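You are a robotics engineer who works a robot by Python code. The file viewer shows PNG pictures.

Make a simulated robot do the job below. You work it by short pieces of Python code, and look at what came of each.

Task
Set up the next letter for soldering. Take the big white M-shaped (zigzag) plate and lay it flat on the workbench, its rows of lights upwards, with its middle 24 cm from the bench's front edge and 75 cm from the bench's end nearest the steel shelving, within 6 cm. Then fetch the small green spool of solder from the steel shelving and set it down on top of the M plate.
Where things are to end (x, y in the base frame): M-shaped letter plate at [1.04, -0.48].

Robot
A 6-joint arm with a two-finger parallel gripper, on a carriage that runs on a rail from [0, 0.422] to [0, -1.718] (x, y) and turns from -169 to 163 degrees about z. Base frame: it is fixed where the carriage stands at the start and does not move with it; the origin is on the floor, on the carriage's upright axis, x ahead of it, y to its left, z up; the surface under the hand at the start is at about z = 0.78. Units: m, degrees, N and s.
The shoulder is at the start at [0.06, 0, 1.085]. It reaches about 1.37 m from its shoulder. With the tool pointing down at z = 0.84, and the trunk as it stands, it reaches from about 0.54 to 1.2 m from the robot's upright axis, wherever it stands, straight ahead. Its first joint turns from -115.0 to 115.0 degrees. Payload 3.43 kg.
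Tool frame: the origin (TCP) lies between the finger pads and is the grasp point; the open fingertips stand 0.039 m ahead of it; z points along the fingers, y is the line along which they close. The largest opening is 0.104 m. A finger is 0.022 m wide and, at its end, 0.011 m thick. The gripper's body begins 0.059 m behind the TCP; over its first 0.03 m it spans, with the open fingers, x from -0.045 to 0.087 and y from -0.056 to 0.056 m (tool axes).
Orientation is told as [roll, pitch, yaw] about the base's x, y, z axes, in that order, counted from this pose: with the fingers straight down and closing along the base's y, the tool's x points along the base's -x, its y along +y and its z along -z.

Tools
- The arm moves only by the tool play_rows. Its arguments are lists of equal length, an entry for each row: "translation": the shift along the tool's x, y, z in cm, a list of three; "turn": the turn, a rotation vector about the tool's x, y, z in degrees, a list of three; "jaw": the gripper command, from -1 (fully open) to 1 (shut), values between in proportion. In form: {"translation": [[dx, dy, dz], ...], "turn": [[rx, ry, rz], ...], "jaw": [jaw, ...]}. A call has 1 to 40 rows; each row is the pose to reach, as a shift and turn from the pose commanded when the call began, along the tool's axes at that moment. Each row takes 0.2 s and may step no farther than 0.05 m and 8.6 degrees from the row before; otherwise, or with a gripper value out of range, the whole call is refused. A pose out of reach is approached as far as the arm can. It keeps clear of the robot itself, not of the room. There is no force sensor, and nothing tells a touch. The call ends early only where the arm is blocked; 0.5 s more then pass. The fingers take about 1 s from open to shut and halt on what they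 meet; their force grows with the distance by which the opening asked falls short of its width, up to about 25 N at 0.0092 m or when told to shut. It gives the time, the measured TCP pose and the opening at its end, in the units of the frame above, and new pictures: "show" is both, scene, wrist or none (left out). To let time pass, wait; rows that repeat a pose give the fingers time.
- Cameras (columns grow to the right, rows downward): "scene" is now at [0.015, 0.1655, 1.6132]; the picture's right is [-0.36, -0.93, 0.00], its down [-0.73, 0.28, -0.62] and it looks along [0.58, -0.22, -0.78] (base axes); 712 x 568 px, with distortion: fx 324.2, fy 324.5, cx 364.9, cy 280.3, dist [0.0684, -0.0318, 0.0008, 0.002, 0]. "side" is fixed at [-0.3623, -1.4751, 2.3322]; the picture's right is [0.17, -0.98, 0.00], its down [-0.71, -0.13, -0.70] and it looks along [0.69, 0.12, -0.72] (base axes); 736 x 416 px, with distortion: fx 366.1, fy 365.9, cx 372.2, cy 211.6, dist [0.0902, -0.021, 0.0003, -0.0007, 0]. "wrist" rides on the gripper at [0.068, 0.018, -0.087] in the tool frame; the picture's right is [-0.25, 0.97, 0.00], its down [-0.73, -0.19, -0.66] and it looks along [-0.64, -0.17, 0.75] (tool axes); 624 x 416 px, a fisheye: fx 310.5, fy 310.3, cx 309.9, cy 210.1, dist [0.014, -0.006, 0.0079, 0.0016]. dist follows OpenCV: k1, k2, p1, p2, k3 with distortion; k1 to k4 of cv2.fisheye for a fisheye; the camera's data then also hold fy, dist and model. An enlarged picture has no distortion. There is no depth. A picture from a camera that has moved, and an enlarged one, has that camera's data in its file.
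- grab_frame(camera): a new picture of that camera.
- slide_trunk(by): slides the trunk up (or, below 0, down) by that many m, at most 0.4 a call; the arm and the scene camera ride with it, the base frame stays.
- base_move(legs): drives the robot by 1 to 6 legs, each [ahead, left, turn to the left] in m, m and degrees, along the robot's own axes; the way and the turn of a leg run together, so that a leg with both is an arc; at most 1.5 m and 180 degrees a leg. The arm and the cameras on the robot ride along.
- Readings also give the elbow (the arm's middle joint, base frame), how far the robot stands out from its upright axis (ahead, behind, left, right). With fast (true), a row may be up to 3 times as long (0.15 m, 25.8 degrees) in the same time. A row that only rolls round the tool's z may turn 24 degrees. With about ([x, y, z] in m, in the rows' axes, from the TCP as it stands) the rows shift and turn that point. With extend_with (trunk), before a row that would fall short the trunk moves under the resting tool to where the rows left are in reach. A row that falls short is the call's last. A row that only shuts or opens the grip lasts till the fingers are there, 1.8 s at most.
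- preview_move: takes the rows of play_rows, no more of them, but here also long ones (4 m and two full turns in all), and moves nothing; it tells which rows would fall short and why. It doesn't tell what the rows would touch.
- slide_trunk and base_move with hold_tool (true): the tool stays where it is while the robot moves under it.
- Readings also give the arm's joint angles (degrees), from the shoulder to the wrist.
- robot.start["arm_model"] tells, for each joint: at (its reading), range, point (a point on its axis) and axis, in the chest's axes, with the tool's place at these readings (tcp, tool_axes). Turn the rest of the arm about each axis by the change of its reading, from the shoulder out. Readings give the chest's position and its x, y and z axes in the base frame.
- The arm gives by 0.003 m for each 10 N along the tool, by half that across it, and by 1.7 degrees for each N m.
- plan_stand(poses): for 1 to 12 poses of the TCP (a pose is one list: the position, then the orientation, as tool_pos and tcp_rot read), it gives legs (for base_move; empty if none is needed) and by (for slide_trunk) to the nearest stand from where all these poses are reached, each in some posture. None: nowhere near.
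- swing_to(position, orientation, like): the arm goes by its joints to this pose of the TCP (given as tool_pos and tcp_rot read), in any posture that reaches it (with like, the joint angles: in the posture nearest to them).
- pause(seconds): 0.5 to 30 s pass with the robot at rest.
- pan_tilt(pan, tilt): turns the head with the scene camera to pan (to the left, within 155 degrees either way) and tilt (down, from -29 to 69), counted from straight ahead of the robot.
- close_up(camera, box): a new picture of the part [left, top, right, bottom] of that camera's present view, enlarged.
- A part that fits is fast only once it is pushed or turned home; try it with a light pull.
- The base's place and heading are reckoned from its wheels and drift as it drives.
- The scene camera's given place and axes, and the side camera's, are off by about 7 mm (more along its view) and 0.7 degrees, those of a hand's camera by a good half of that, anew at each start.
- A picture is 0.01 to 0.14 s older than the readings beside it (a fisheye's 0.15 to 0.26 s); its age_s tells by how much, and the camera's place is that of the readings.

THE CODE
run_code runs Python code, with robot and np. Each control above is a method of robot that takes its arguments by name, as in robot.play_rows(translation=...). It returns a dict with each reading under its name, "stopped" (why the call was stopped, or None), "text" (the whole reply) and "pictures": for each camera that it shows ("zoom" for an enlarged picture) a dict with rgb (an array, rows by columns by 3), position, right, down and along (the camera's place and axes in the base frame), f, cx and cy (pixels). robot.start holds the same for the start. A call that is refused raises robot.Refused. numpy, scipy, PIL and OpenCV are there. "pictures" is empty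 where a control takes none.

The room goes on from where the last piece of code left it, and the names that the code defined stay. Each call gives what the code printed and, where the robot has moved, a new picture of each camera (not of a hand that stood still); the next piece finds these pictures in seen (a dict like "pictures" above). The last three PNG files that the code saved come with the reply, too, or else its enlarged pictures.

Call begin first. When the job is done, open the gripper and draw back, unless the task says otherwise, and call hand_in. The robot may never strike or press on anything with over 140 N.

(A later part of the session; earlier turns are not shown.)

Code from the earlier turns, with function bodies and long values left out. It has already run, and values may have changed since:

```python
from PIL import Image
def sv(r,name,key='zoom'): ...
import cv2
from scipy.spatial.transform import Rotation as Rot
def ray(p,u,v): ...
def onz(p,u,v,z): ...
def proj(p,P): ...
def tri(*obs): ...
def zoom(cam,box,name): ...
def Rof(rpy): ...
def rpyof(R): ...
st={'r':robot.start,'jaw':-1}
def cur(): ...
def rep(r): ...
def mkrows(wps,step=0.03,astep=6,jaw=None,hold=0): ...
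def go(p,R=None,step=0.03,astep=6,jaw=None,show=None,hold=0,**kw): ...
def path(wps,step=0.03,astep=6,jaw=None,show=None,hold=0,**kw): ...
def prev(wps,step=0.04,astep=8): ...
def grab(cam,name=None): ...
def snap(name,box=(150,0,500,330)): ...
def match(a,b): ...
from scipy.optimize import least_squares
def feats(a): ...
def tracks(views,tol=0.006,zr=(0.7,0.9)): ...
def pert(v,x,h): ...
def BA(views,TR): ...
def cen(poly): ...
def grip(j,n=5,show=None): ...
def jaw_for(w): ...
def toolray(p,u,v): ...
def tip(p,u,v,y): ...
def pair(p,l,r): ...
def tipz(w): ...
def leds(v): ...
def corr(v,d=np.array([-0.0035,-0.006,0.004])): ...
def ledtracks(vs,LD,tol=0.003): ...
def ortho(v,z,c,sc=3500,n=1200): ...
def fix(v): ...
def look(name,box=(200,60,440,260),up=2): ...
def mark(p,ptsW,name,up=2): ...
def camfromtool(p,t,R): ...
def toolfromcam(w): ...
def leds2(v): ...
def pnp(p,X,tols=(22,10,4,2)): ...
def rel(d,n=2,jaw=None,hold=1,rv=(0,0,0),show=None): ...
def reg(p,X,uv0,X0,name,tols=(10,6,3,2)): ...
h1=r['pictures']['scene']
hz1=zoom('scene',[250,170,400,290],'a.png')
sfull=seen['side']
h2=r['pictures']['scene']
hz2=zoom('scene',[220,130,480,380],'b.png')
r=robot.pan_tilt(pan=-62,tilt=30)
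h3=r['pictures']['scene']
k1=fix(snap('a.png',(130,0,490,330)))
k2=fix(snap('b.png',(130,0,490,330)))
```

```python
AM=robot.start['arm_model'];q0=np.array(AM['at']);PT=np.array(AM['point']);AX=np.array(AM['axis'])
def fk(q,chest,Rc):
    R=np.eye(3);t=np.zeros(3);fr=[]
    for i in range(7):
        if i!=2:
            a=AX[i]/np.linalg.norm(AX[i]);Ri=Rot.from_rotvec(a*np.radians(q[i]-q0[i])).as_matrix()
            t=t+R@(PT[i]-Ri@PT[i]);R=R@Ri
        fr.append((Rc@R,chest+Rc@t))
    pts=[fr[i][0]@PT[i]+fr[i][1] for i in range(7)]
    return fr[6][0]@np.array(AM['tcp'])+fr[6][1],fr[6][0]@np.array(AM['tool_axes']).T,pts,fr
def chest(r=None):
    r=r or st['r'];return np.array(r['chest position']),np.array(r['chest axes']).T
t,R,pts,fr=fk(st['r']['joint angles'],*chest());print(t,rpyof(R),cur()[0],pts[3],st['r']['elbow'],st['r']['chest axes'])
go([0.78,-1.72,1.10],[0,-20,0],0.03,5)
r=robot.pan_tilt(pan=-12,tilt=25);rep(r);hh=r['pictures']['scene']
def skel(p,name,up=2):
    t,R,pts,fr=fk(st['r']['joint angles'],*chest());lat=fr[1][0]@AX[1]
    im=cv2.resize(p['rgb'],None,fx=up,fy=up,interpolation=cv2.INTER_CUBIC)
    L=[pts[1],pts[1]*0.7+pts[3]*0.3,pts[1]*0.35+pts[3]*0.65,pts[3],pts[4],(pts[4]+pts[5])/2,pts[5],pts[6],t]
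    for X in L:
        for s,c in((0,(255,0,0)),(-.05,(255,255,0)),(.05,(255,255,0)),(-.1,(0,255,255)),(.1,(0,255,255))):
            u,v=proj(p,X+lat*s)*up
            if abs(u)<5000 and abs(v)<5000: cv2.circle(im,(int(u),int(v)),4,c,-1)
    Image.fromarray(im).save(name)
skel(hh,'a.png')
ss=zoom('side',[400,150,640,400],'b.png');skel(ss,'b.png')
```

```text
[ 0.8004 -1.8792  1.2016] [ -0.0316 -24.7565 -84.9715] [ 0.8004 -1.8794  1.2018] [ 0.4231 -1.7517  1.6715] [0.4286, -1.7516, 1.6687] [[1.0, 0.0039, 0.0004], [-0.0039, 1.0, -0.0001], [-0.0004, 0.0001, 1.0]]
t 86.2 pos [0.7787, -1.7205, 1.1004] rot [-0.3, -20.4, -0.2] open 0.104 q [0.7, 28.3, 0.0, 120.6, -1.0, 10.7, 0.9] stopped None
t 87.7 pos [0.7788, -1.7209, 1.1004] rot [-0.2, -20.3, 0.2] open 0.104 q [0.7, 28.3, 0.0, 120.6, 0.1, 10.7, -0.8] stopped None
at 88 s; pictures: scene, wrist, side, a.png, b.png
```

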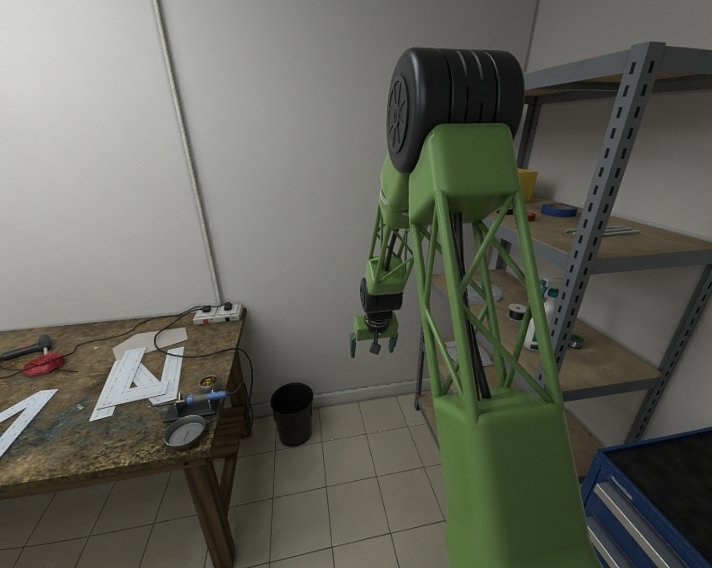

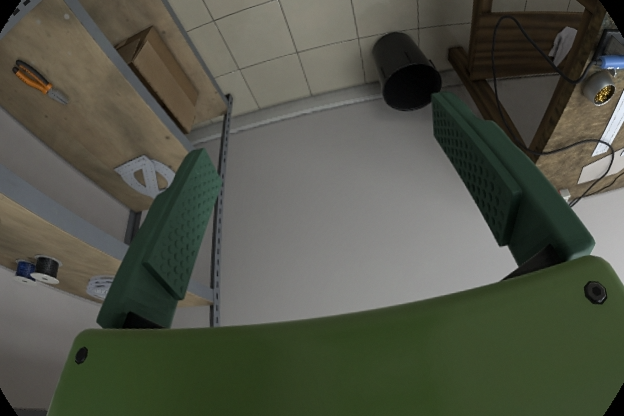

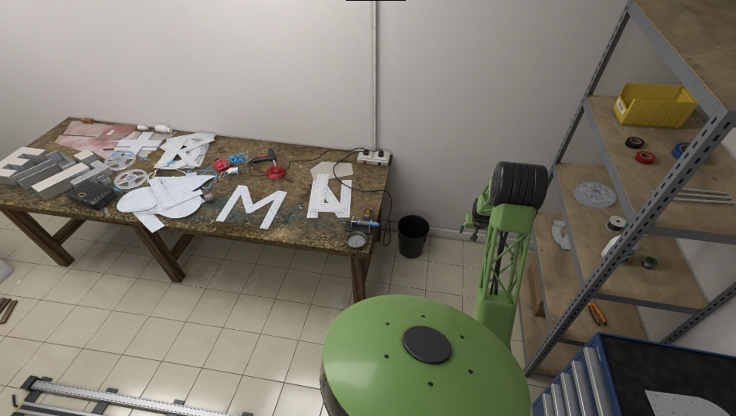

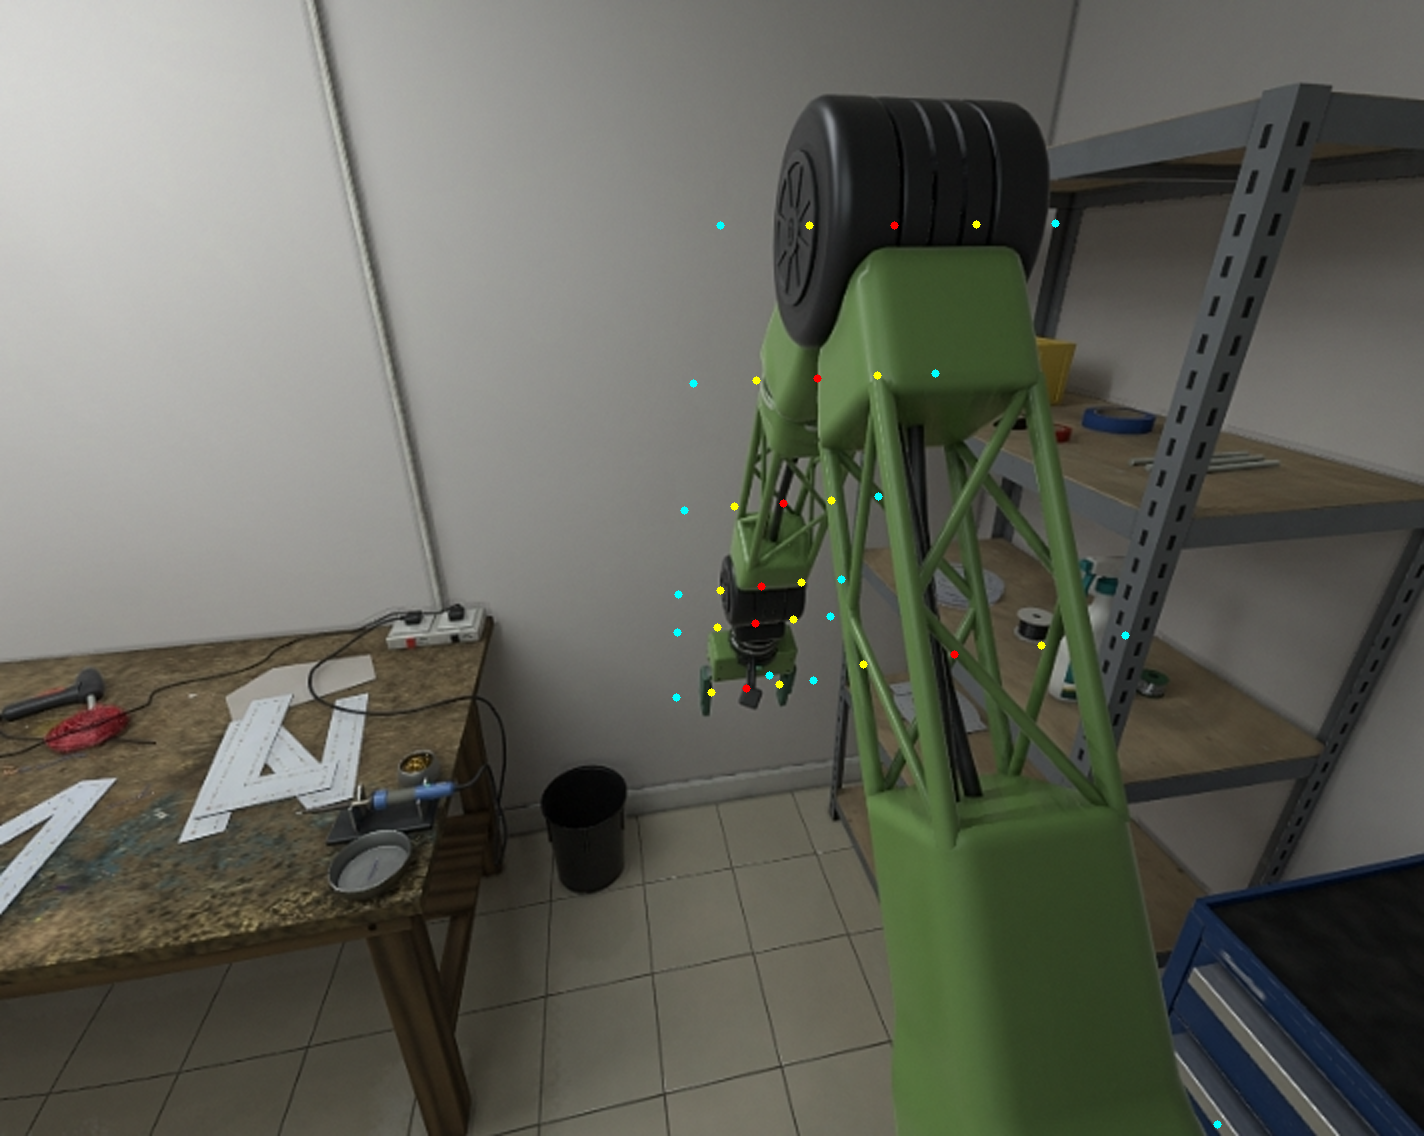

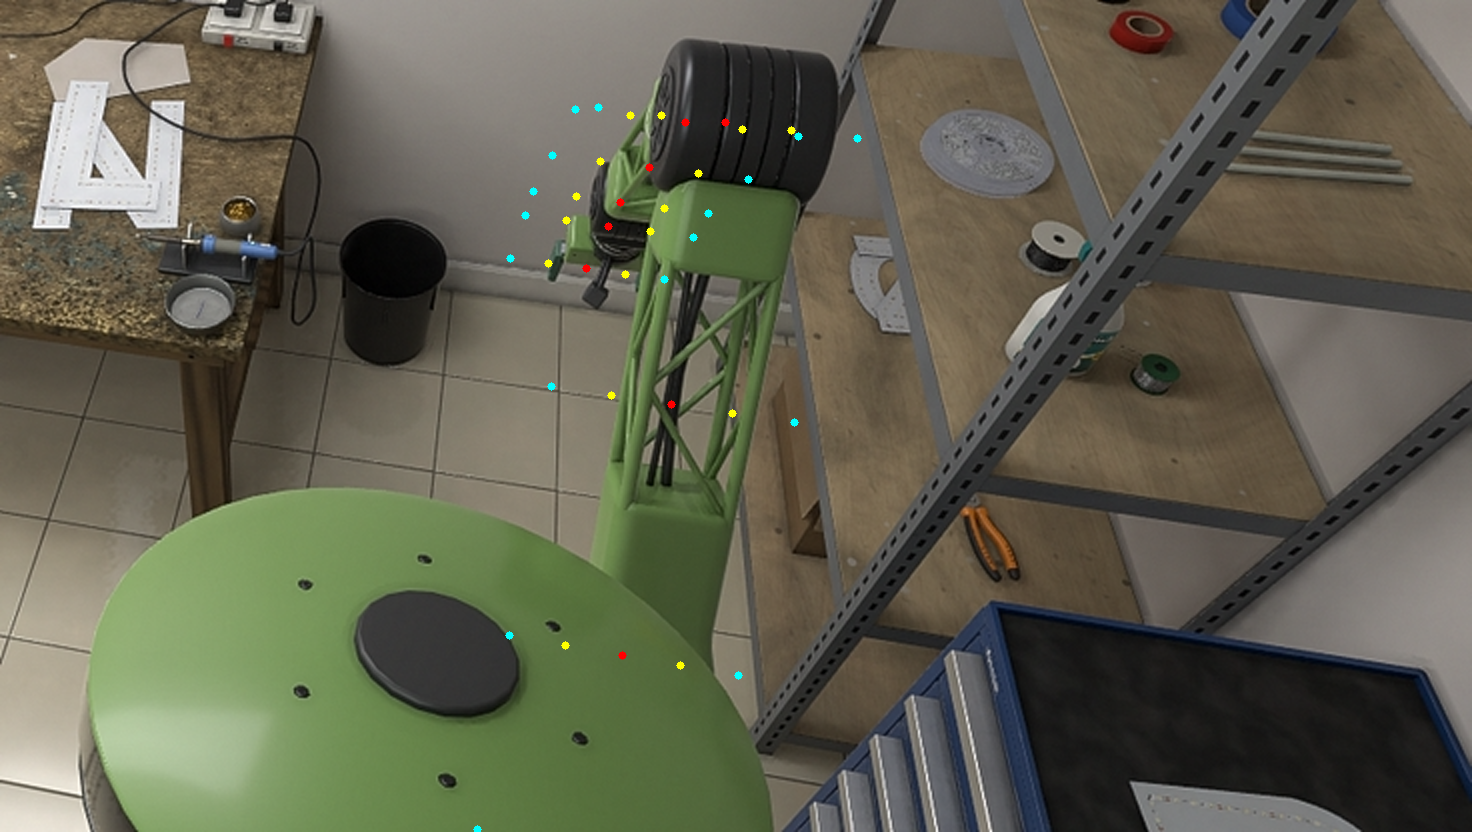

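```python
print('plate corner',onz(robot.start['pictures']['scene'],303,443,0.96),onz(robot.start['pictures']['scene'],303,443,0.90))
print('spool',tri((k1,341,422),(hz1,508,372),(hh,576,340)))
print('nozzle',tri((k1,408,509),(k2,416,528),(hz1,452,248)))
print('shelf/post front',tri((k1,311,334),(k2,248,333)))
print('black spool',tri((k1,445,413),(k2,505,384)))
print('cab corner',tri((k1,150,322),(k2,77,378)))
ENV=dict(post=([0.645,-2.265,0],[0.70,-2.195,1.85]),rpost=([0.645,-2.66,0],[0.70,-2.595,1.85]),
 shelf=([0.645,-2.66,0.89],[1.56,-2.2,0.955]),upper=([0.645,-2.66,1.305],[1.56,-2.2,1.37]),
 cab=([-0.24,-2.69,0],[0.47,-2.16,0.97]),wall=([-2,-3,0],[3,-2.68,3]),bottle=([0.82,-2.415,0.95],[0.89,-2.29,1.225]))
def dbox(p,b): return np.linalg.norm(np.maximum(0,np.maximum(np.array(b[0])-p,p-np.array(b[1]))),axis=-1)
def ik(p,R,ch,Rc,q):
    q=np.array(q,float);idx=[0,1,3,4,5,6]
    def f(x):
        qq=q.copy();qq[idx]=x;t,Rr,_,_=fk(qq,ch,Rc);return np.r_[t-p,0.3*Rot.from_matrix(Rr@R.T).as_rotvec()]
    s=least_squares(f,q[idx]);q[idx]=s.x;return q,np.abs(s.fun).max()
def body(q,ch,Rc,op=0.104):
    t,R,pts,fr=fk(q,ch,Rc);lat=fr[1][0]@AX[1];S=[]
    for s in np.linspace(0,1,12): S.append(('upper',pts[1]*(1-s)+pts[3]*s,0.08))
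    for s in(-0.03,0,0.03): S.append(('elbow',pts[3]+lat*s,0.082))
    for s in np.linspace(0,1,8): S.append(('fore',pts[3]*(1-s)+pts[4]*s,0.07));S.append(('fore',pts[4]*(1-s)+pts[5]*s,0.062))
    for s in np.linspace(0,1,4): S.append(('wrist',pts[5]*(1-s)+(t-R[:,2]*0.11)*s,0.06 if s==0 else 0.05))
    for x in(-0.03,0.03):
        for y in np.linspace(-0.06,0.06,5):
            for z in(-0.059,-0.1): S.append(('hand',t+R@[x,y,z],0.004))
    S.append(('cam',t+R@[0.072,0.018,-0.087],0.025));S.append(('hand',t+R@[-0.04,0,-0.11],0.025))
    for y in(-1,1):
        for z in np.linspace(-0.059,tipz(op),6):
            for x in(-0.011,0.011): S.append(('finger',t+R@[x,y*(op/2+(0.011 if z>0 else 0.018)),z],0.001))
    return S
def clear(q,ch,Rc,op=0.104):
    S=body(q,ch,Rc,op);C=np.array([s[1] for s in S]);rr=np.array([s[2] for s in S]);out={}
    for k,b in ENV.items():
        d=dbox(C,b)-rr;i=d.argmin();out[k]='%.3f %s'%(d[i],S[i][0])
    return out
for hd in(-48,):
  for sh in(1.085,0.90):
    ch=np.array([0,-1.714,sh]);Rc=Rot.from_euler('z',hd,degrees=True).as_matrix();q=[0,30,0,110,0,40,0]
    for p in([0.35,-2.15,1.15],[0.50,-2.42,1.10],[0.62,-2.48,1.09],[0.78,-2.49,1.06],[0.835,-2.49,0.99]):
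        q,e=ik(np.array(p),Rof([0,-30,0]),ch,Rc,q);print(sh,p,q.round(),round(e,4),clear(q,ch,Rc,0.08))
```

```text
plate corner [0.1865 0.22   0.96  ] [0.2023 0.225  0.9   ]
spool (array([ 0.8393, -2.4679,  0.9749]), [0.0059, 0.0018, 0.0044])
nozzle (array([ 0.8621, -2.3029,  1.2008]), [0.0046, 0.002, 0.0053])
shelf/post front (array([ 0.6937, -2.194 ,  0.9496]), [0.0005, 0.0005])
black spool (array([ 1.0573, -2.3907,  0.9896]), [0.0011, 0.0011])
cab corner (array([ 0.4643, -2.1857,  0.9682]), [0.0089, 0.0089])
1.085 [0.35, -2.15, 1.15] [  15.   15.    0.  142.   74.   27. -131.] 0.0 {'post': '0.267 finger', 'rpost': '0.476 finger', 'shelf': '0.317 finger', 'upper': '0.297 hand', 'cab': '0.144 finger', 'wall': '0.466 hand', 'bottle': '0.451 finger'}
1.085 [0.5, -2.42, 1.1] [  14.   35.    0.  108.   53.   34. -106.] 0.0 {'post': '0.157 finger', 'rpost': '0.170 finger', 'shelf': '0.168 finger', 'upper': '0.163 hand', 'cab': '0.101 finger', 'wall': '0.196 hand', 'bottle': '0.292 finger'}
1.085 [0.62, -2.48, 1.09] [  9.  42.   0.  92.  44.  37. -91.] 0.0 {'post': '0.154 hand', 'rpost': '0.058 hand', 'shelf': '0.101 finger', 'upper': '0.073 fore', 'cab': '0.140 cam', 'wall': '0.136 hand', 'bottle': '0.173 finger'}
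1.085 [0.78, -2.49, 1.06] [  1.  51.   0.  75.  37.  39. -75.] 0.0 {'post': '0.064 fore', 'rpost': '0.041 hand', 'shelf': '0.069 finger', 'upper': '-0.041 fore', 'cab': '0.217 cam', 'wall': '0.126 hand', 'bottle': '0.027 finger'}
1.085 [0.835, -2.49, 0.99] [ -1.  58.   0.  69.  37.  37. -73.] 0.0 {'post': '0.028 fore', 'rpost': '0.047 fore', 'shelf': '-0.001 finger', 'upper': '-0.035 fore', 'cab': '0.241 cam', 'wall': '0.126 hand', 'bottle': '0.011 hand'}
0.9 [0.35, -2.15, 1.15] [ 15.   1.   0. 128.  40.  44. -90.] 0.0 {'post': '0.267 finger', 'rpost': '0.476 finger', 'shelf': '0.317 finger', 'upper': '0.297 hand', 'cab': '0.144 finger', 'wall': '0.466 hand', 'bottle': '0.451 finger'}
0.9 [0.5, -2.42, 1.1] [ 14.  26.   0.  98.  37.  48. -85.] 0.0 {'post': '0.157 finger', 'rpost': '0.170 finger', 'shelf': '0.168 finger', 'upper': '0.163 hand', 'cab': '0.101 finger', 'wall': '0.196 hand', 'bottle': '0.292 finger'}
0.9 [0.62, -2.48, 1.09] [  9.  35.   0.  82.  33.  51. -75.] 0.0 {'post': '0.154 hand', 'rpost': '0.058 hand', 'shelf': '0.101 finger', 'upper': '0.073 fore', 'cab': '0.140 cam', 'wall': '0.136 hand', 'bottle': '0.173 finger'}
0.9 [0.78, -2.49, 1.06] [  1.  45.   0.  65.  28.  53. -63.] 0.0 {'post': '0.066 fore', 'rpost': '0.041 hand', 'shelf': '0.069 finger', 'upper': '-0.022 fore', 'cab': '0.180 upper', 'wall': '0.126 hand', 'bottle': '0.027 finger'}
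0.9 [0.835, -2.49, 0.99] [ -1.  50.   0.  62.  28.  50. -62.] 0.0 {'post': '0.033 fore', 'rpost': '0.047 fore', 'shelf': '-0.001 finger', 'upper': '0.007 fore', 'cab': '0.154 upper', 'wall': '0.126 hand', 'bottle': '0.011 hand'}
at 88 s; pictures: none, as the robot has not moved
```

```python
def Rgr(phi,psi): return Rof([0,-(90-phi),psi])@Rot.from_euler('z',180,degrees=True).as_matrix()
ENV.update(post=([0.645,-2.245,0],[0.70,-2.185,1.85]),rpost=([0.645,-2.65,0],[0.70,-2.585,1.85]),shelf=([0.645,-2.65,0.89],[1.56,-2.19,0.95]),bottle=([0.82,-2.40,0.95],[0.89,-2.28,1.225]))
for sh in(0.90,0.80):
    ch=np.array([0,-1.714,sh]);Rc=Rot.from_euler('z',-48,degrees=True).as_matrix();q=[0,30,0,110,40,60,90]
    for p,phi in(([0.50,-2.10,1.25],20),([0.55,-2.40,1.20],20),([0.62,-2.47,1.15],30),([0.76,-2.47,1.07],40),([0.825,-2.47,0.985],40)):
        q,e=ik(np.array(p),Rgr(phi,3),ch,Rc,q);print(sh,p,q.round(),round(e,4),clear(q,ch,Rc,0.08))
print(robot.plan_stand(poses=[[0.825,-2.47,0.985,*rpyof(Rgr(40,3))]])['text'])
```

```text
0.9 [0.5, -2.1, 1.25] [  6.   1.   0. 130.  96.  52.  53.] 0.0 {'post': '0.112 finger', 'rpost': '0.448 finger', 'shelf': '0.302 finger', 'upper': '0.130 finger', 'cab': '0.260 hand', 'wall': '0.507 fore', 'bottle': '0.310 finger'}
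0.9 [0.55, -2.4, 1.2] [ 17.  24.   0. 103.  86.  61.  58.] 0.0 {'post': '0.119 finger', 'rpost': '0.146 finger', 'shelf': '0.236 finger', 'upper': '0.119 finger', 'cab': '0.205 hand', 'wall': '0.207 fore', 'bottle': '0.236 finger'}
0.9 [0.62, -2.47, 1.15] [13. 32.  0. 90. 74. 54. 71.] 0.0 {'post': '0.168 finger', 'rpost': '0.059 finger', 'shelf': '0.172 finger', 'upper': '0.055 cam', 'cab': '0.178 hand', 'wall': '0.138 fore', 'bottle': '0.168 finger'}
0.9 [0.76, -2.47, 1.07] [ 4. 41.  0. 79. 61. 46. 86.] 0.0 {'post': '0.120 fore', 'rpost': '0.046 hand', 'shelf': '0.089 finger', 'upper': '0.043 fore', 'cab': '0.194 upper', 'wall': '0.139 fore', 'bottle': '0.033 finger'}
0.9 [0.825, -2.47, 0.985] [ 1. 47.  0. 75. 65. 42. 83.] 0.0 {'post': '0.078 fore', 'rpost': '0.044 fore', 'shelf': '0.004 finger', 'upper': '0.056 fore', 'cab': '0.164 upper', 'wall': '0.139 fore', 'bottle': '0.011 finger'}
0.8 [0.5, -2.1, 1.25] [  6.  -3.   0. 120.  85.  52.  71.] 0.0 {'post': '0.112 finger', 'rpost': '0.448 finger', 'shelf': '0.302 finger', 'upper': '0.130 finger', 'cab': '0.260 hand', 'wall': '0.507 fore', 'bottle': '0.310 finger'}
0.8 [0.55, -2.4, 1.2] [17. 21.  0. 95. 80. 62. 71.] 0.0 {'post': '0.119 finger', 'rpost': '0.146 finger', 'shelf': '0.236 finger', 'upper': '0.119 finger', 'cab': '0.205 hand', 'wall': '0.207 fore', 'bottle': '0.236 finger'}
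0.8 [0.62, -2.47, 1.15] [13. 29.  0. 82. 67. 58. 82.] 0.0 {'post': '0.168 finger', 'rpost': '0.059 finger', 'shelf': '0.172 finger', 'upper': '0.055 cam', 'cab': '0.178 hand', 'wall': '0.138 fore', 'bottle': '0.168 finger'}
0.8 [0.76, -2.47, 1.07] [ 4. 38.  0. 71. 54. 51. 97.] 0.0 {'post': '0.120 fore', 'rpost': '0.046 hand', 'shelf': '0.089 finger', 'upper': '0.047 fore', 'cab': '0.151 upper', 'wall': '0.139 fore', 'bottle': '0.033 finger'}
0.8 [0.825, -2.47, 0.985] [ 1. 44.  0. 70. 57. 46. 94.] 0.0 {'post': '0.080 fore', 'rpost': '0.044 fore', 'shelf': '0.004 finger', 'upper': '0.081 fore', 'cab': '0.120 upper', 'wall': '0.139 fore', 'bottle': '0.011 finger'}
legs: [[0.0, 0.0, -30.0]]
by: 0.0
at 88 s; pictures: scene, wrist, side
```

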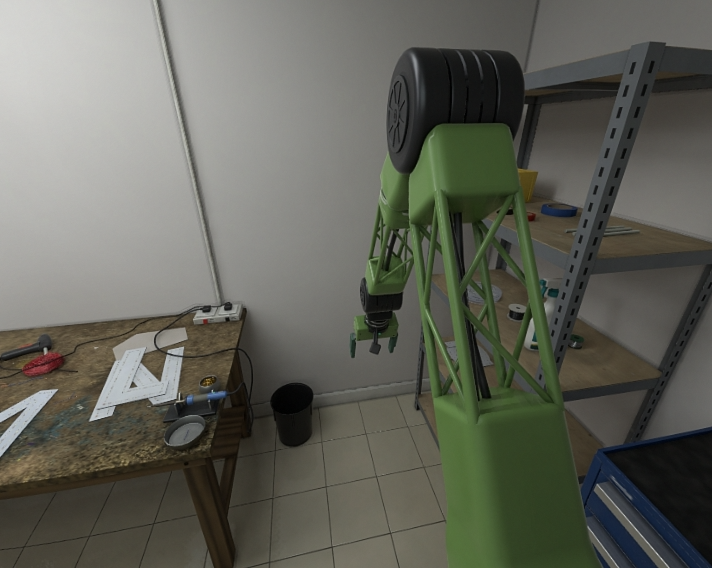

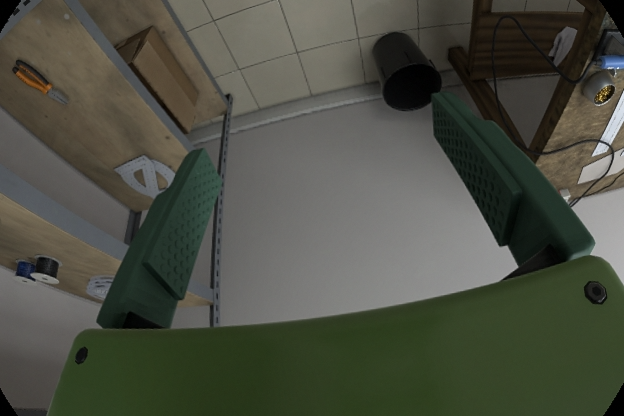

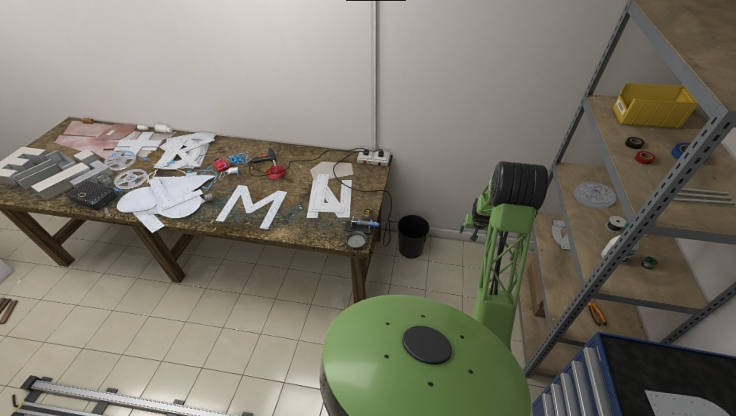

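```python
def jwps(qt,n=12):
    q=np.array(st['r']['joint angles'],float);ch,Rc=chest()
    return [fk(q+(np.array(qt)-q)*s,ch,Rc)[:2] for s in np.linspace(0,1,n+1)[1:]]
def jgo(qt,n=12,step=0.04,astep=7,**kw):
    w=jwps(qt,n);T,U,J=mkrows(w,step,astep)
    pv=robot.preview_move(translation=T,turn=U,jaw=J)['text'];print(len(T),pv,w[-1][0])
    if pv.startswith('every'): return path(w,step,astep,**kw)
jgo([0,10,0,125,0,35,0],8)
jgo([0,-2,0,125,65,45,85],24)
print(st['r']['stands out'])
```

```text
8 every row is in reach [ 0.6204 -1.7121  1.2523]
t 89.8 pos [0.6242, -1.7087, 1.2525] rot [0.1, -10.1, 0.1] open 0.104 q [-0.3, 10.1, 0.0, 124.9, 0.0, 34.9, 0.5] stopped None
24 every row is in reach [ 0.5853 -1.5736  1.4279]
t 95.0 pos [0.5818, -1.5758, 1.4254] rot [-6.3, 50.1, -132.0] open 0.104 q [0.1, -2.2, 0.0, 125.5, 65.1, 44.8, 85.0] stopped None
[0.654, 0.293, 2.366, 0.247]
at 95 s; pictures: scene, wrist, side
```

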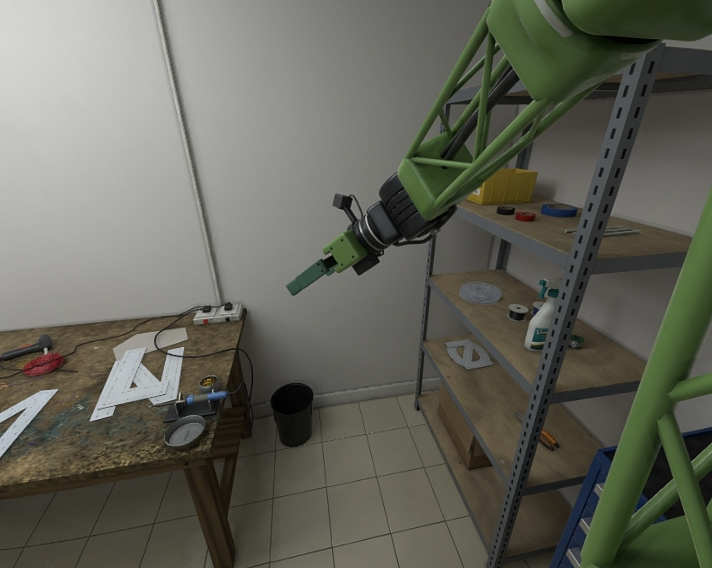

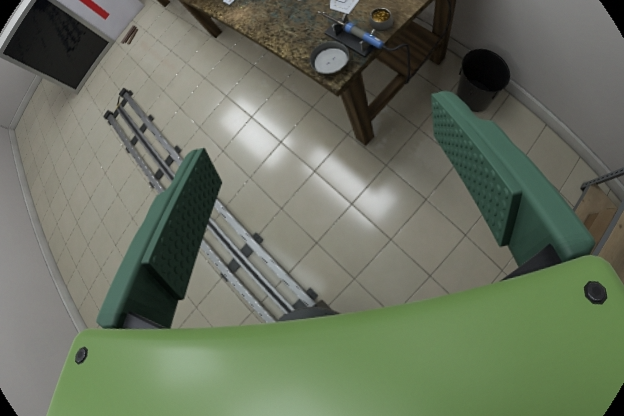

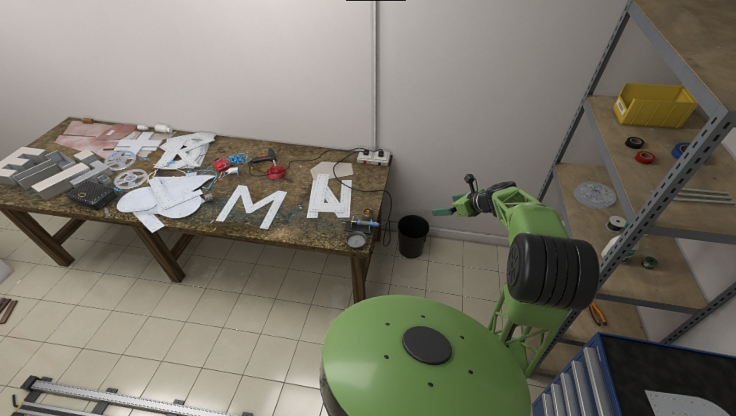

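```python
r=robot.slide_trunk(by=-0.23);rep(r);print(r['chest position'])
r=robot.base_move(legs=[[0,0,-50]]);rep(r);print(r['robot x, y, heading'],r['stands out'],r['chest position'])
r=robot.pan_tilt(pan=0,tilt=25);rep(r)
print(clear(st['r']['joint angles'],*chest()))
```

```text
t 98.3 pos [0.5822, -1.5764, 1.1968] rot [-6.2, 50.2, -131.8] open 0.104 q [0.1, -2.2, 0.0, 125.5, 65.2, 44.8, 84.8] stopped None
[0.0002, -1.7141, 0.8561]
t 101.1 pos [0.4753, -2.0777, 1.1962] rot [-6.2, 50.2, 177.5] open 0.104 q [0.1, -2.1, 0.0, 125.5, 65.2, 44.8, 84.7] stopped None
[-0.0018, -1.7133, -50.5] [0.654, 1.912, 1.608, 0.256] [-0.0003, -1.7138, 0.856]
t 102.2 pos [0.4756, -2.0778, 1.196] rot [-6.2, 50.1, 177.4] open 0.104 q [0.1, -2.1, 0.0, 125.5, 65.2, 44.8, 84.7] stopped None
{'post': '0.137 finger', 'rpost': '0.465 finger', 'shelf': '0.258 finger', 'upper': '0.187 cam', 'cab': '0.191 finger', 'wall': '0.525 fore', 'bottle': '0.336 finger'}
at 102 s; pictures: scene, wrist, side
```

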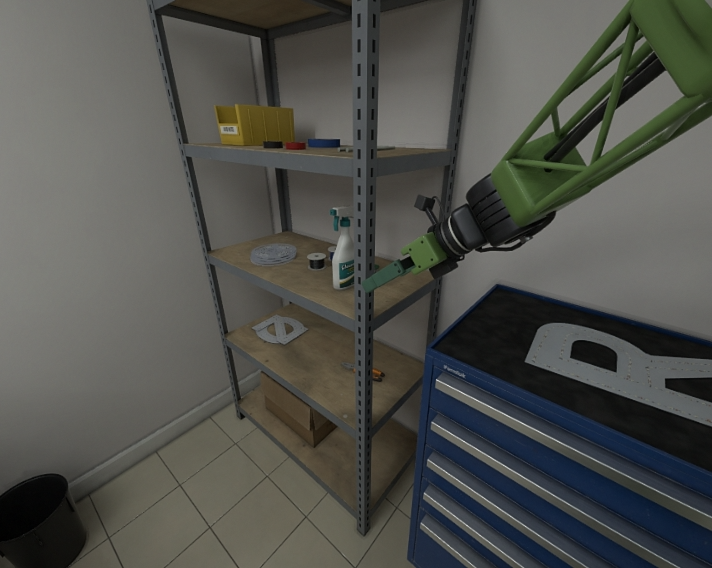

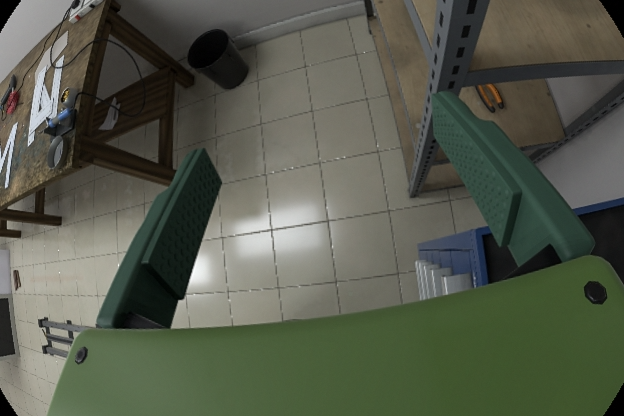

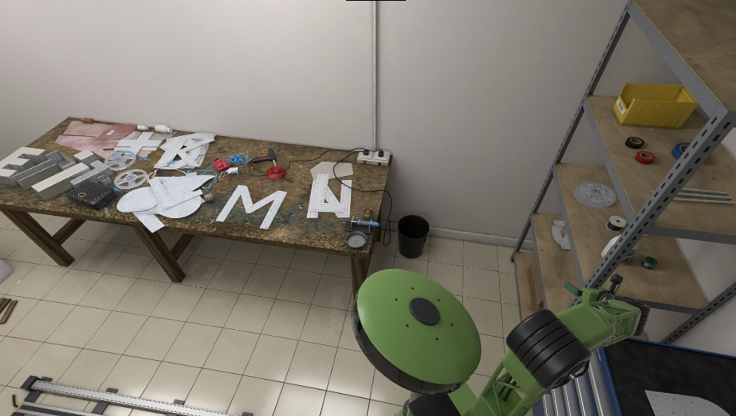

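```python
def check(wps,n=6,op=None):
    q=np.array(st['r']['joint angles'],float);ch,Rc=chest();pp,Rp=cur();worst={}
    for p,R in wps:
        p=np.array(p,float);R=Rp if R is None else (Rof(R) if np.ndim(R)==1 else R);rv=Rot.from_matrix(Rp.T@R).as_rotvec()
        for s in np.linspace(0,1,n+1)[1:]:
            q,e=ik(pp+(p-pp)*s,Rp@Rot.from_rotvec(rv*s).as_matrix(),ch,Rc,q)
            for k,v in clear(q,ch,Rc,op or st['r']['opening']).items():
                if k not in worst or float(v.split()[0])<float(worst[k].split()[0]): worst[k]=v
        pp,Rp=p,R
    print('q end',q.round(),worst);T,U,J=mkrows(wps,0.04,8);tx=robot.preview_move(translation=T,turn=U,jaw=J)['text'];print(tx)
    return min(float(v.split()[0]) for v in worst.values()) if tx.startswith('every') else -1
w=[([0.47,-2.25,1.18],Rgr(25,-10)),([0.54,-2.36,1.12],Rgr(5,-15))]
if check(w)>0.04:
    path(w,0.025,4,hold=2);n1=fix(snap('a.png',(130,0,490,330)));n1z=fix(snap('t.png',(230,0,430,170)));Image.fromarray(n1z['rgb']).save('c.png')
    w=[([0.56,-2.47,1.10],Rgr(5,0))]
    if check(w)>0.04:
        path(w,0.025,4,hold=2);n2=fix(snap('b.png',(130,0,490,330)))
```

```text
q end [ 11.  22.   0. 121. 124.  61.  30.] {'post': '0.076 finger', 'rpost': '0.174 finger', 'shelf': '0.163 finger', 'upper': '0.176 finger', 'cab': '0.095 hand', 'wall': '0.248 finger', 'bottle': '0.224 finger'}
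every row is in reach
t 105.6 pos [0.5397, -2.3582, 1.1195] rot [0.6, 84.9, 165.4] open 0.104 q [10.9, 22.1, 0.0, 120.7, 124.5, 60.9, 29.9] stopped None
q end [ 16.  33.   0. 102. 103.  70.  44.] {'post': '0.092 finger', 'rpost': '0.068 finger', 'shelf': '0.143 finger', 'upper': '0.183 cam', 'cab': '0.075 hand', 'wall': '0.139 finger', 'bottle': '0.219 finger'}
would fall short: row 1, 2, 3 (row 1: the arm would meet the robot's body; short by 0.027 m and 3.0 degrees; the last pose is in reach with the trunk moved by 0.05 m; with extend_with the robot looks for a place from which the rows are in reach)
at 106 s; pictures: scene, wrist, side, a.png, t.png, c.png
```

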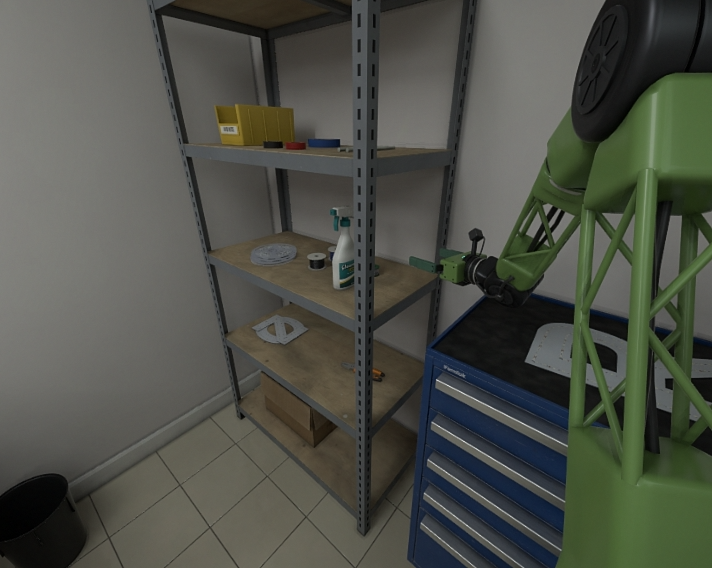

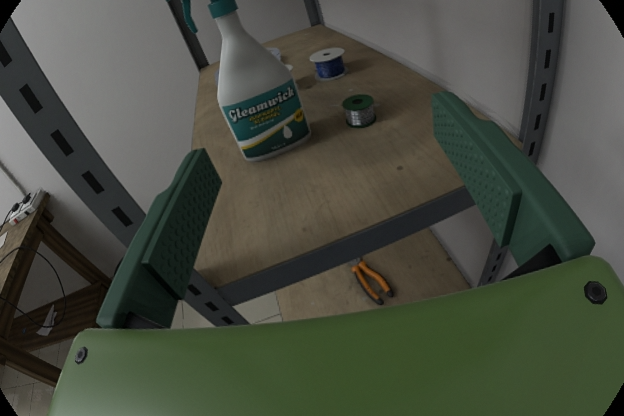

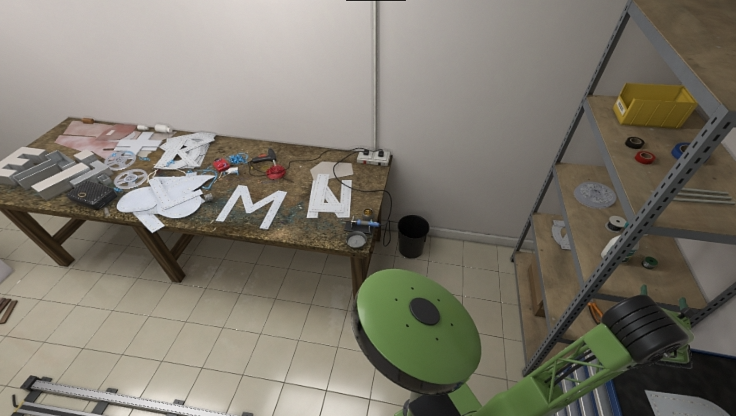

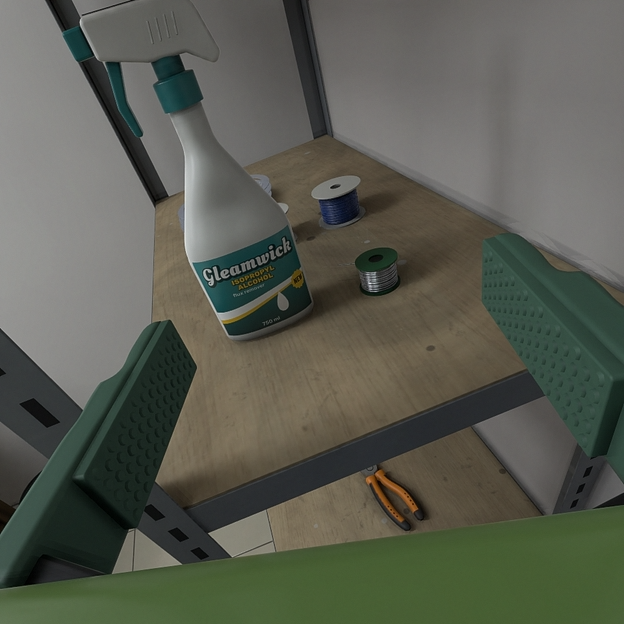

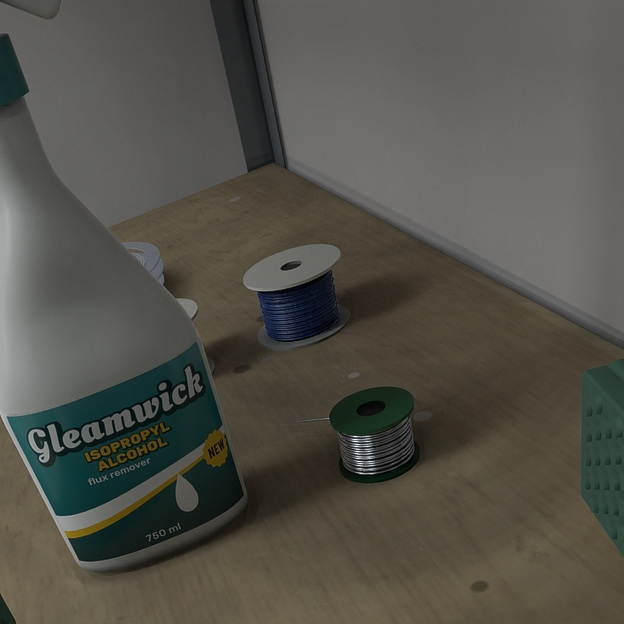

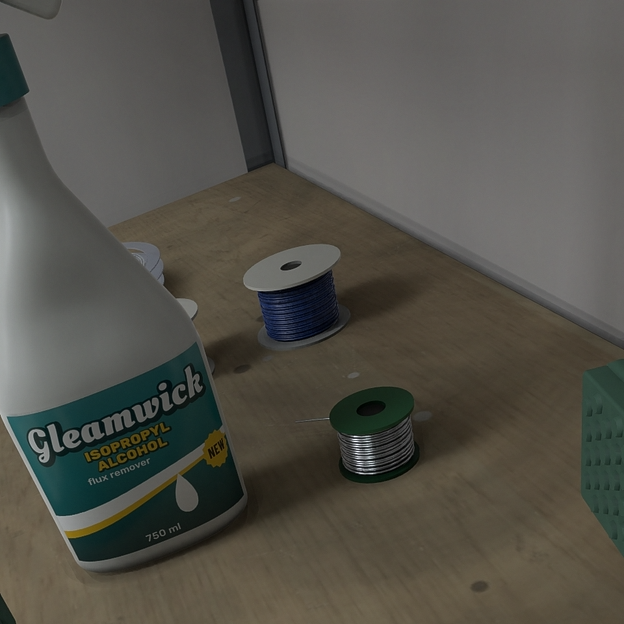

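```python
r=robot.base_move(legs=[[0,0,-9]],hold_tool=True);rep(r);print(r['robot x, y, heading'])
n1=fix(snap('a.png',(130,0,490,330)));n1z=fix(snap('t.png',(230,0,430,170)));Image.fromarray(n1z['rgb']).save('c.png')
w=[([0.58,-2.47,1.10],Rgr(10,0))]
if check(w)>0.04:
    path(w,0.025,4,hold=2);n2=fix(snap('b.png',(130,0,490,330)))
```

```text
t 107.6 pos [0.5406, -2.3582, 1.1202] rot [0.5, 85.0, 165.6] open 0.104 q [1.1, 22.1, 0.0, 120.8, 125.2, 60.6, 29.6] stopped None
[0.0011, -1.713, -59.8]
q end [  5.  33.   0. 100. 100.  64.  48.] {'post': '0.090 finger', 'rpost': '0.057 finger', 'shelf': '0.134 finger', 'upper': '0.157 cam', 'cab': '0.085 hand', 'wall': '0.139 finger', 'bottle': '0.199 finger'}
every row is in reach
t 109.3 pos [0.5797, -2.4725, 1.1] rot [0.4, 80.1, -179.9] open 0.104 q [5.0, 32.6, 0.0, 99.7, 100.1, 64.5, 47.7] stopped None
at 109 s; pictures: scene, wrist, side, t.png, c.png, b.png
```

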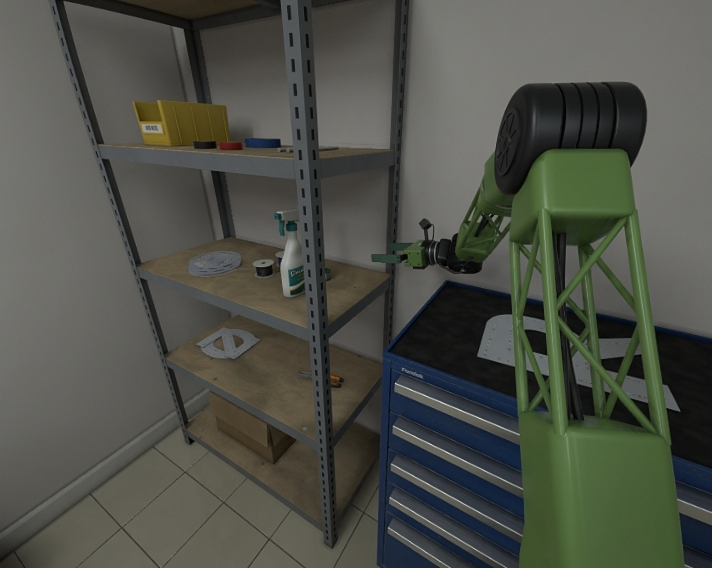

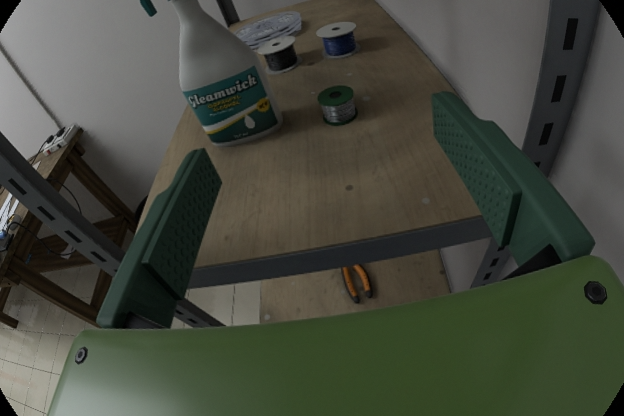

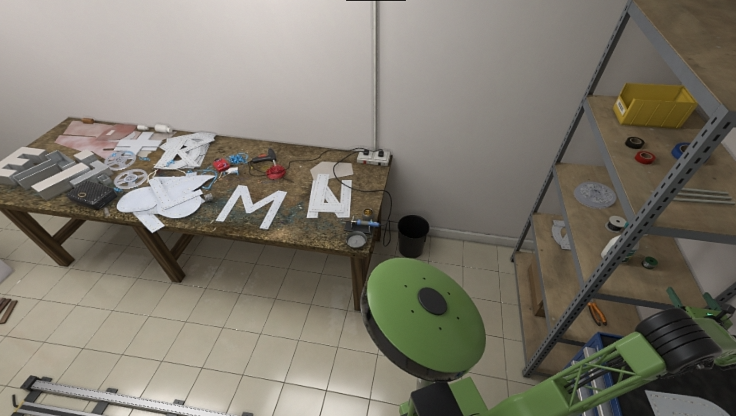

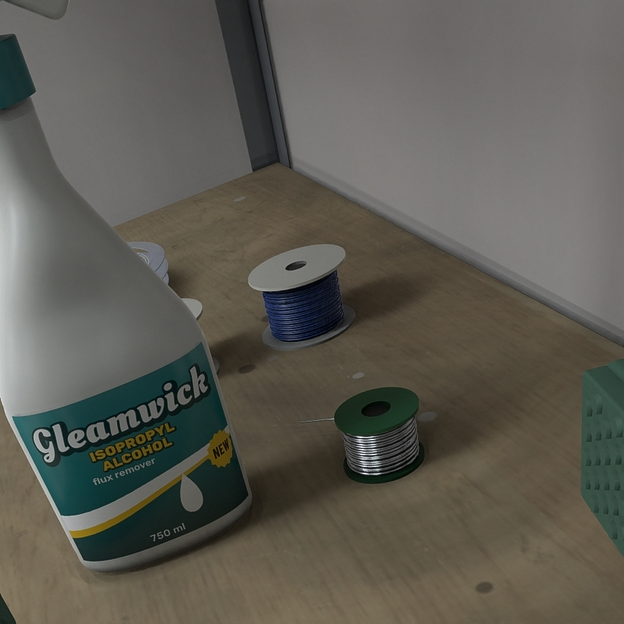

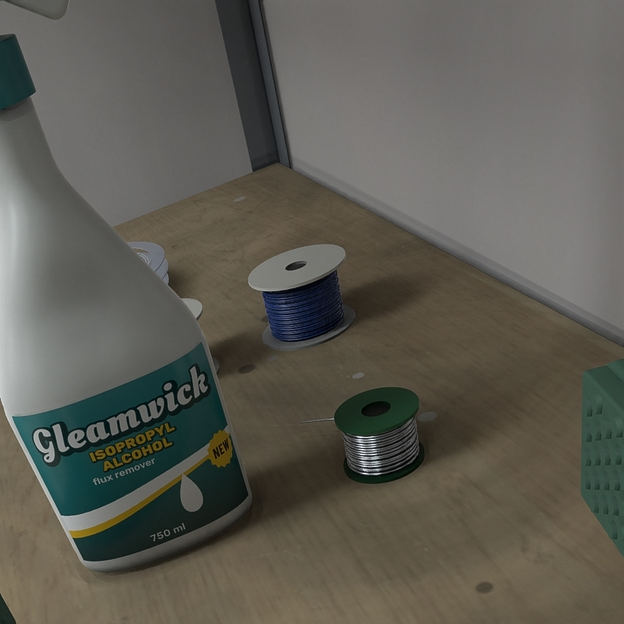

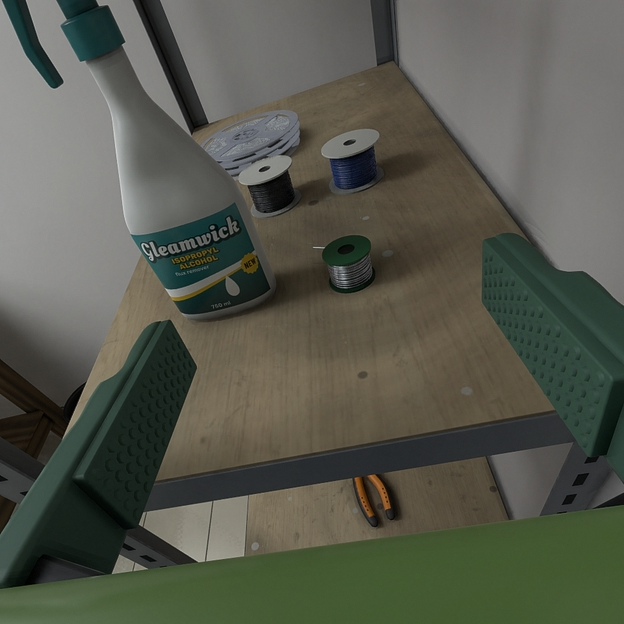

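```python
top,res=tri((n1z,376.5,408.5),(n2,346.5,249));print('spool top',top,res)
kn,res=tri((n1z,484.5,588),(n2,362.5,375));print('knot',kn,res)
print('spot',tri((n1z,358.5,376),(n2,365.5,218)))
print('blue',tri((n1z,296,265.5),(n2,350,143)))
zs=kn[2]
print('dia',[np.linalg.norm(onz(n1z,*u,top[2])-top) for u in [(334,418),(419,401),(372,388),(381,431)]])
print('bottle base',[onz(n2,*u,zs) for u in [(183,316),(230,317),(265,303),(277,288)]])
print('side edge',onz(n2,160,479,zs),onz(n2,553,411,zs),'rear edge',onz(n2,520,228,zs),'front',onz(n2,90,390,zs))
wf=grab('wrist');wf['tool']=cur();wf=fix(wf)
def onx(p,u,v,x):
    o,d=ray(p,u,v);return o+d*(x-o[0])/d[0]
xe=onz(n2,553,411,zs)[0]
print('rear post edges',[onx(wf,*u,xe) for u in [(548,10),(538,80),(524,150),(598,20),(560,150)]])
print('front post',[onx(wf,*u,xe) for u in [(0,135),(60,190),(110,245)]])
hs=seen['scene']
print('upper beam',[onx(hs,*u,xe) for u in [(322,176),(390,167),(322,157),(390,150)]],'shelf in head',[onx(hs,*u,xe) for u in [(329,323),(388,279)]])
print('bottle silhouette',[onx(n2,*u,0.86) for u in [(274,280),(240,190),(155,105)]])
```

```text
spool top [ 0.8493 -2.4817  0.9816] [0.0, 0.0]
knot [ 0.7195 -2.4755  0.9505] [0.0, 0.0]
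spot (array([ 0.9562, -2.5087,  0.9503]), [0.0004, 0.0004])
blue (array([ 1.0626, -2.5097,  0.9937]), [0.0001, 0.0001])
dia [np.float64(0.02327747401093559), np.float64(0.02258371074295822), np.float64(0.02442926451658624), np.float64(0.024548779853872573)]
bottle base [array([ 0.8555, -2.2982,  0.9505]), array([ 0.8338, -2.3542,  0.9505]), array([ 0.8428, -2.3913,  0.9505]), array([ 0.8635, -2.4038,  0.9505])]
side edge [ 0.6576 -2.3148  0.9505] [ 0.6568 -2.5889  0.9505] rear edge [ 0.8616 -2.6422  0.9505] front [ 0.7722 -2.2139  0.9505]
rear post edges [array([ 0.6568, -2.6099,  1.1293]), array([ 0.6568, -2.6106,  1.0835]), array([ 0.6568, -2.6134,  1.0239]), array([ 0.6568, -2.6522,  1.124 ]), array([ 0.6568, -2.6521,  1.0168])]
front post [array([ 0.6568, -2.2479,  1.1585]), array([ 0.6568, -2.2569,  1.0906]), array([ 0.6568, -2.245 ,  1.0106])]
upper beam [array([ 0.6568, -2.2559,  1.3301]), array([ 0.6568, -2.5966,  1.3189]), array([ 0.6568, -2.2597,  1.3692]), array([ 0.6568, -2.5926,  1.3668])] shelf in head [array([ 0.6568, -2.2516,  0.9455]), array([ 0.6568, -2.6102,  0.9358])]
bottle silhouette [array([ 0.86  , -2.4046,  0.9625]), array([ 0.86  , -2.4051,  1.0522]), array([ 0.86  , -2.369 ,  1.1226])]
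at 109 s; pictures: none, as the robot has not moved
```

```python
ENV.update(post=([0.648,-2.26,0],[0.70,-2.19,1.85]),rpost=([0.648,-2.66,0],[0.70,-2.603,1.85]),shelf=([0.648,-2.65,0.89],[1.56,-2.19,0.951]),upper=([0.648,-2.66,1.312],[1.56,-2.2,1.37]),bottle=([0.83,-2.408,0.95],[0.89,-2.28,1.225]))
Rg=Rgr(40,1);sp=np.array([top[0],top[1],zs])
tg=sp+[0,0,0.021]-Rg[:,2]*0.021;print(tg)
grip(jaw_for(0.070),3)
w=[([0.67,-2.478,1.085],Rgr(28,0)),(tg-Rg[:,2]*0.07,Rg)]
c=check(w+[(tg,Rg)])
if check(w)>0.025 and c>=0:
    path(w,0.015,2.5,hold=2);n3=fix(snap('b.png',(170,0,470,290)))
    zoom('scene',[280,150,480,320],'a.png')
```

```text
[ 0.8332 -2.482   0.985 ]
t 110.4 pos [0.5802, -2.4722, 1.0998] rot [0.4, 80.1, -179.9] open 0.0698 q [5.0, 32.6, 0.0, 99.7, 100.2, 64.4, 47.6] stopped None
q end [-11.  47.   0.  71.  60.  42.  91.] {'post': '0.073 fore', 'rpost': '0.054 hand', 'shelf': '0.004 finger', 'upper': '0.070 fore', 'cab': '0.088 hand', 'wall': '0.131 hand', 'bottle': '0.020 finger'}
every row is in reach
q end [-9. 42.  0. 75. 59. 44. 90.] {'post': '0.106 fore', 'rpost': '0.054 hand', 'shelf': '0.049 finger', 'upper': '0.070 fore', 'cab': '0.088 hand', 'wall': '0.131 hand', 'bottle': '0.034 finger'}
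every row is in reach
t 114.3 pos [0.7794, -2.4806, 1.0287] rot [0.1, 49.9, -178.7] open 0.0698 q [-8.6, 42.0, 0.0, 75.4, 59.5, 44.4, 89.8] stopped None
at 114 s; pictures: scene, wrist, side, b.png, a.png
```

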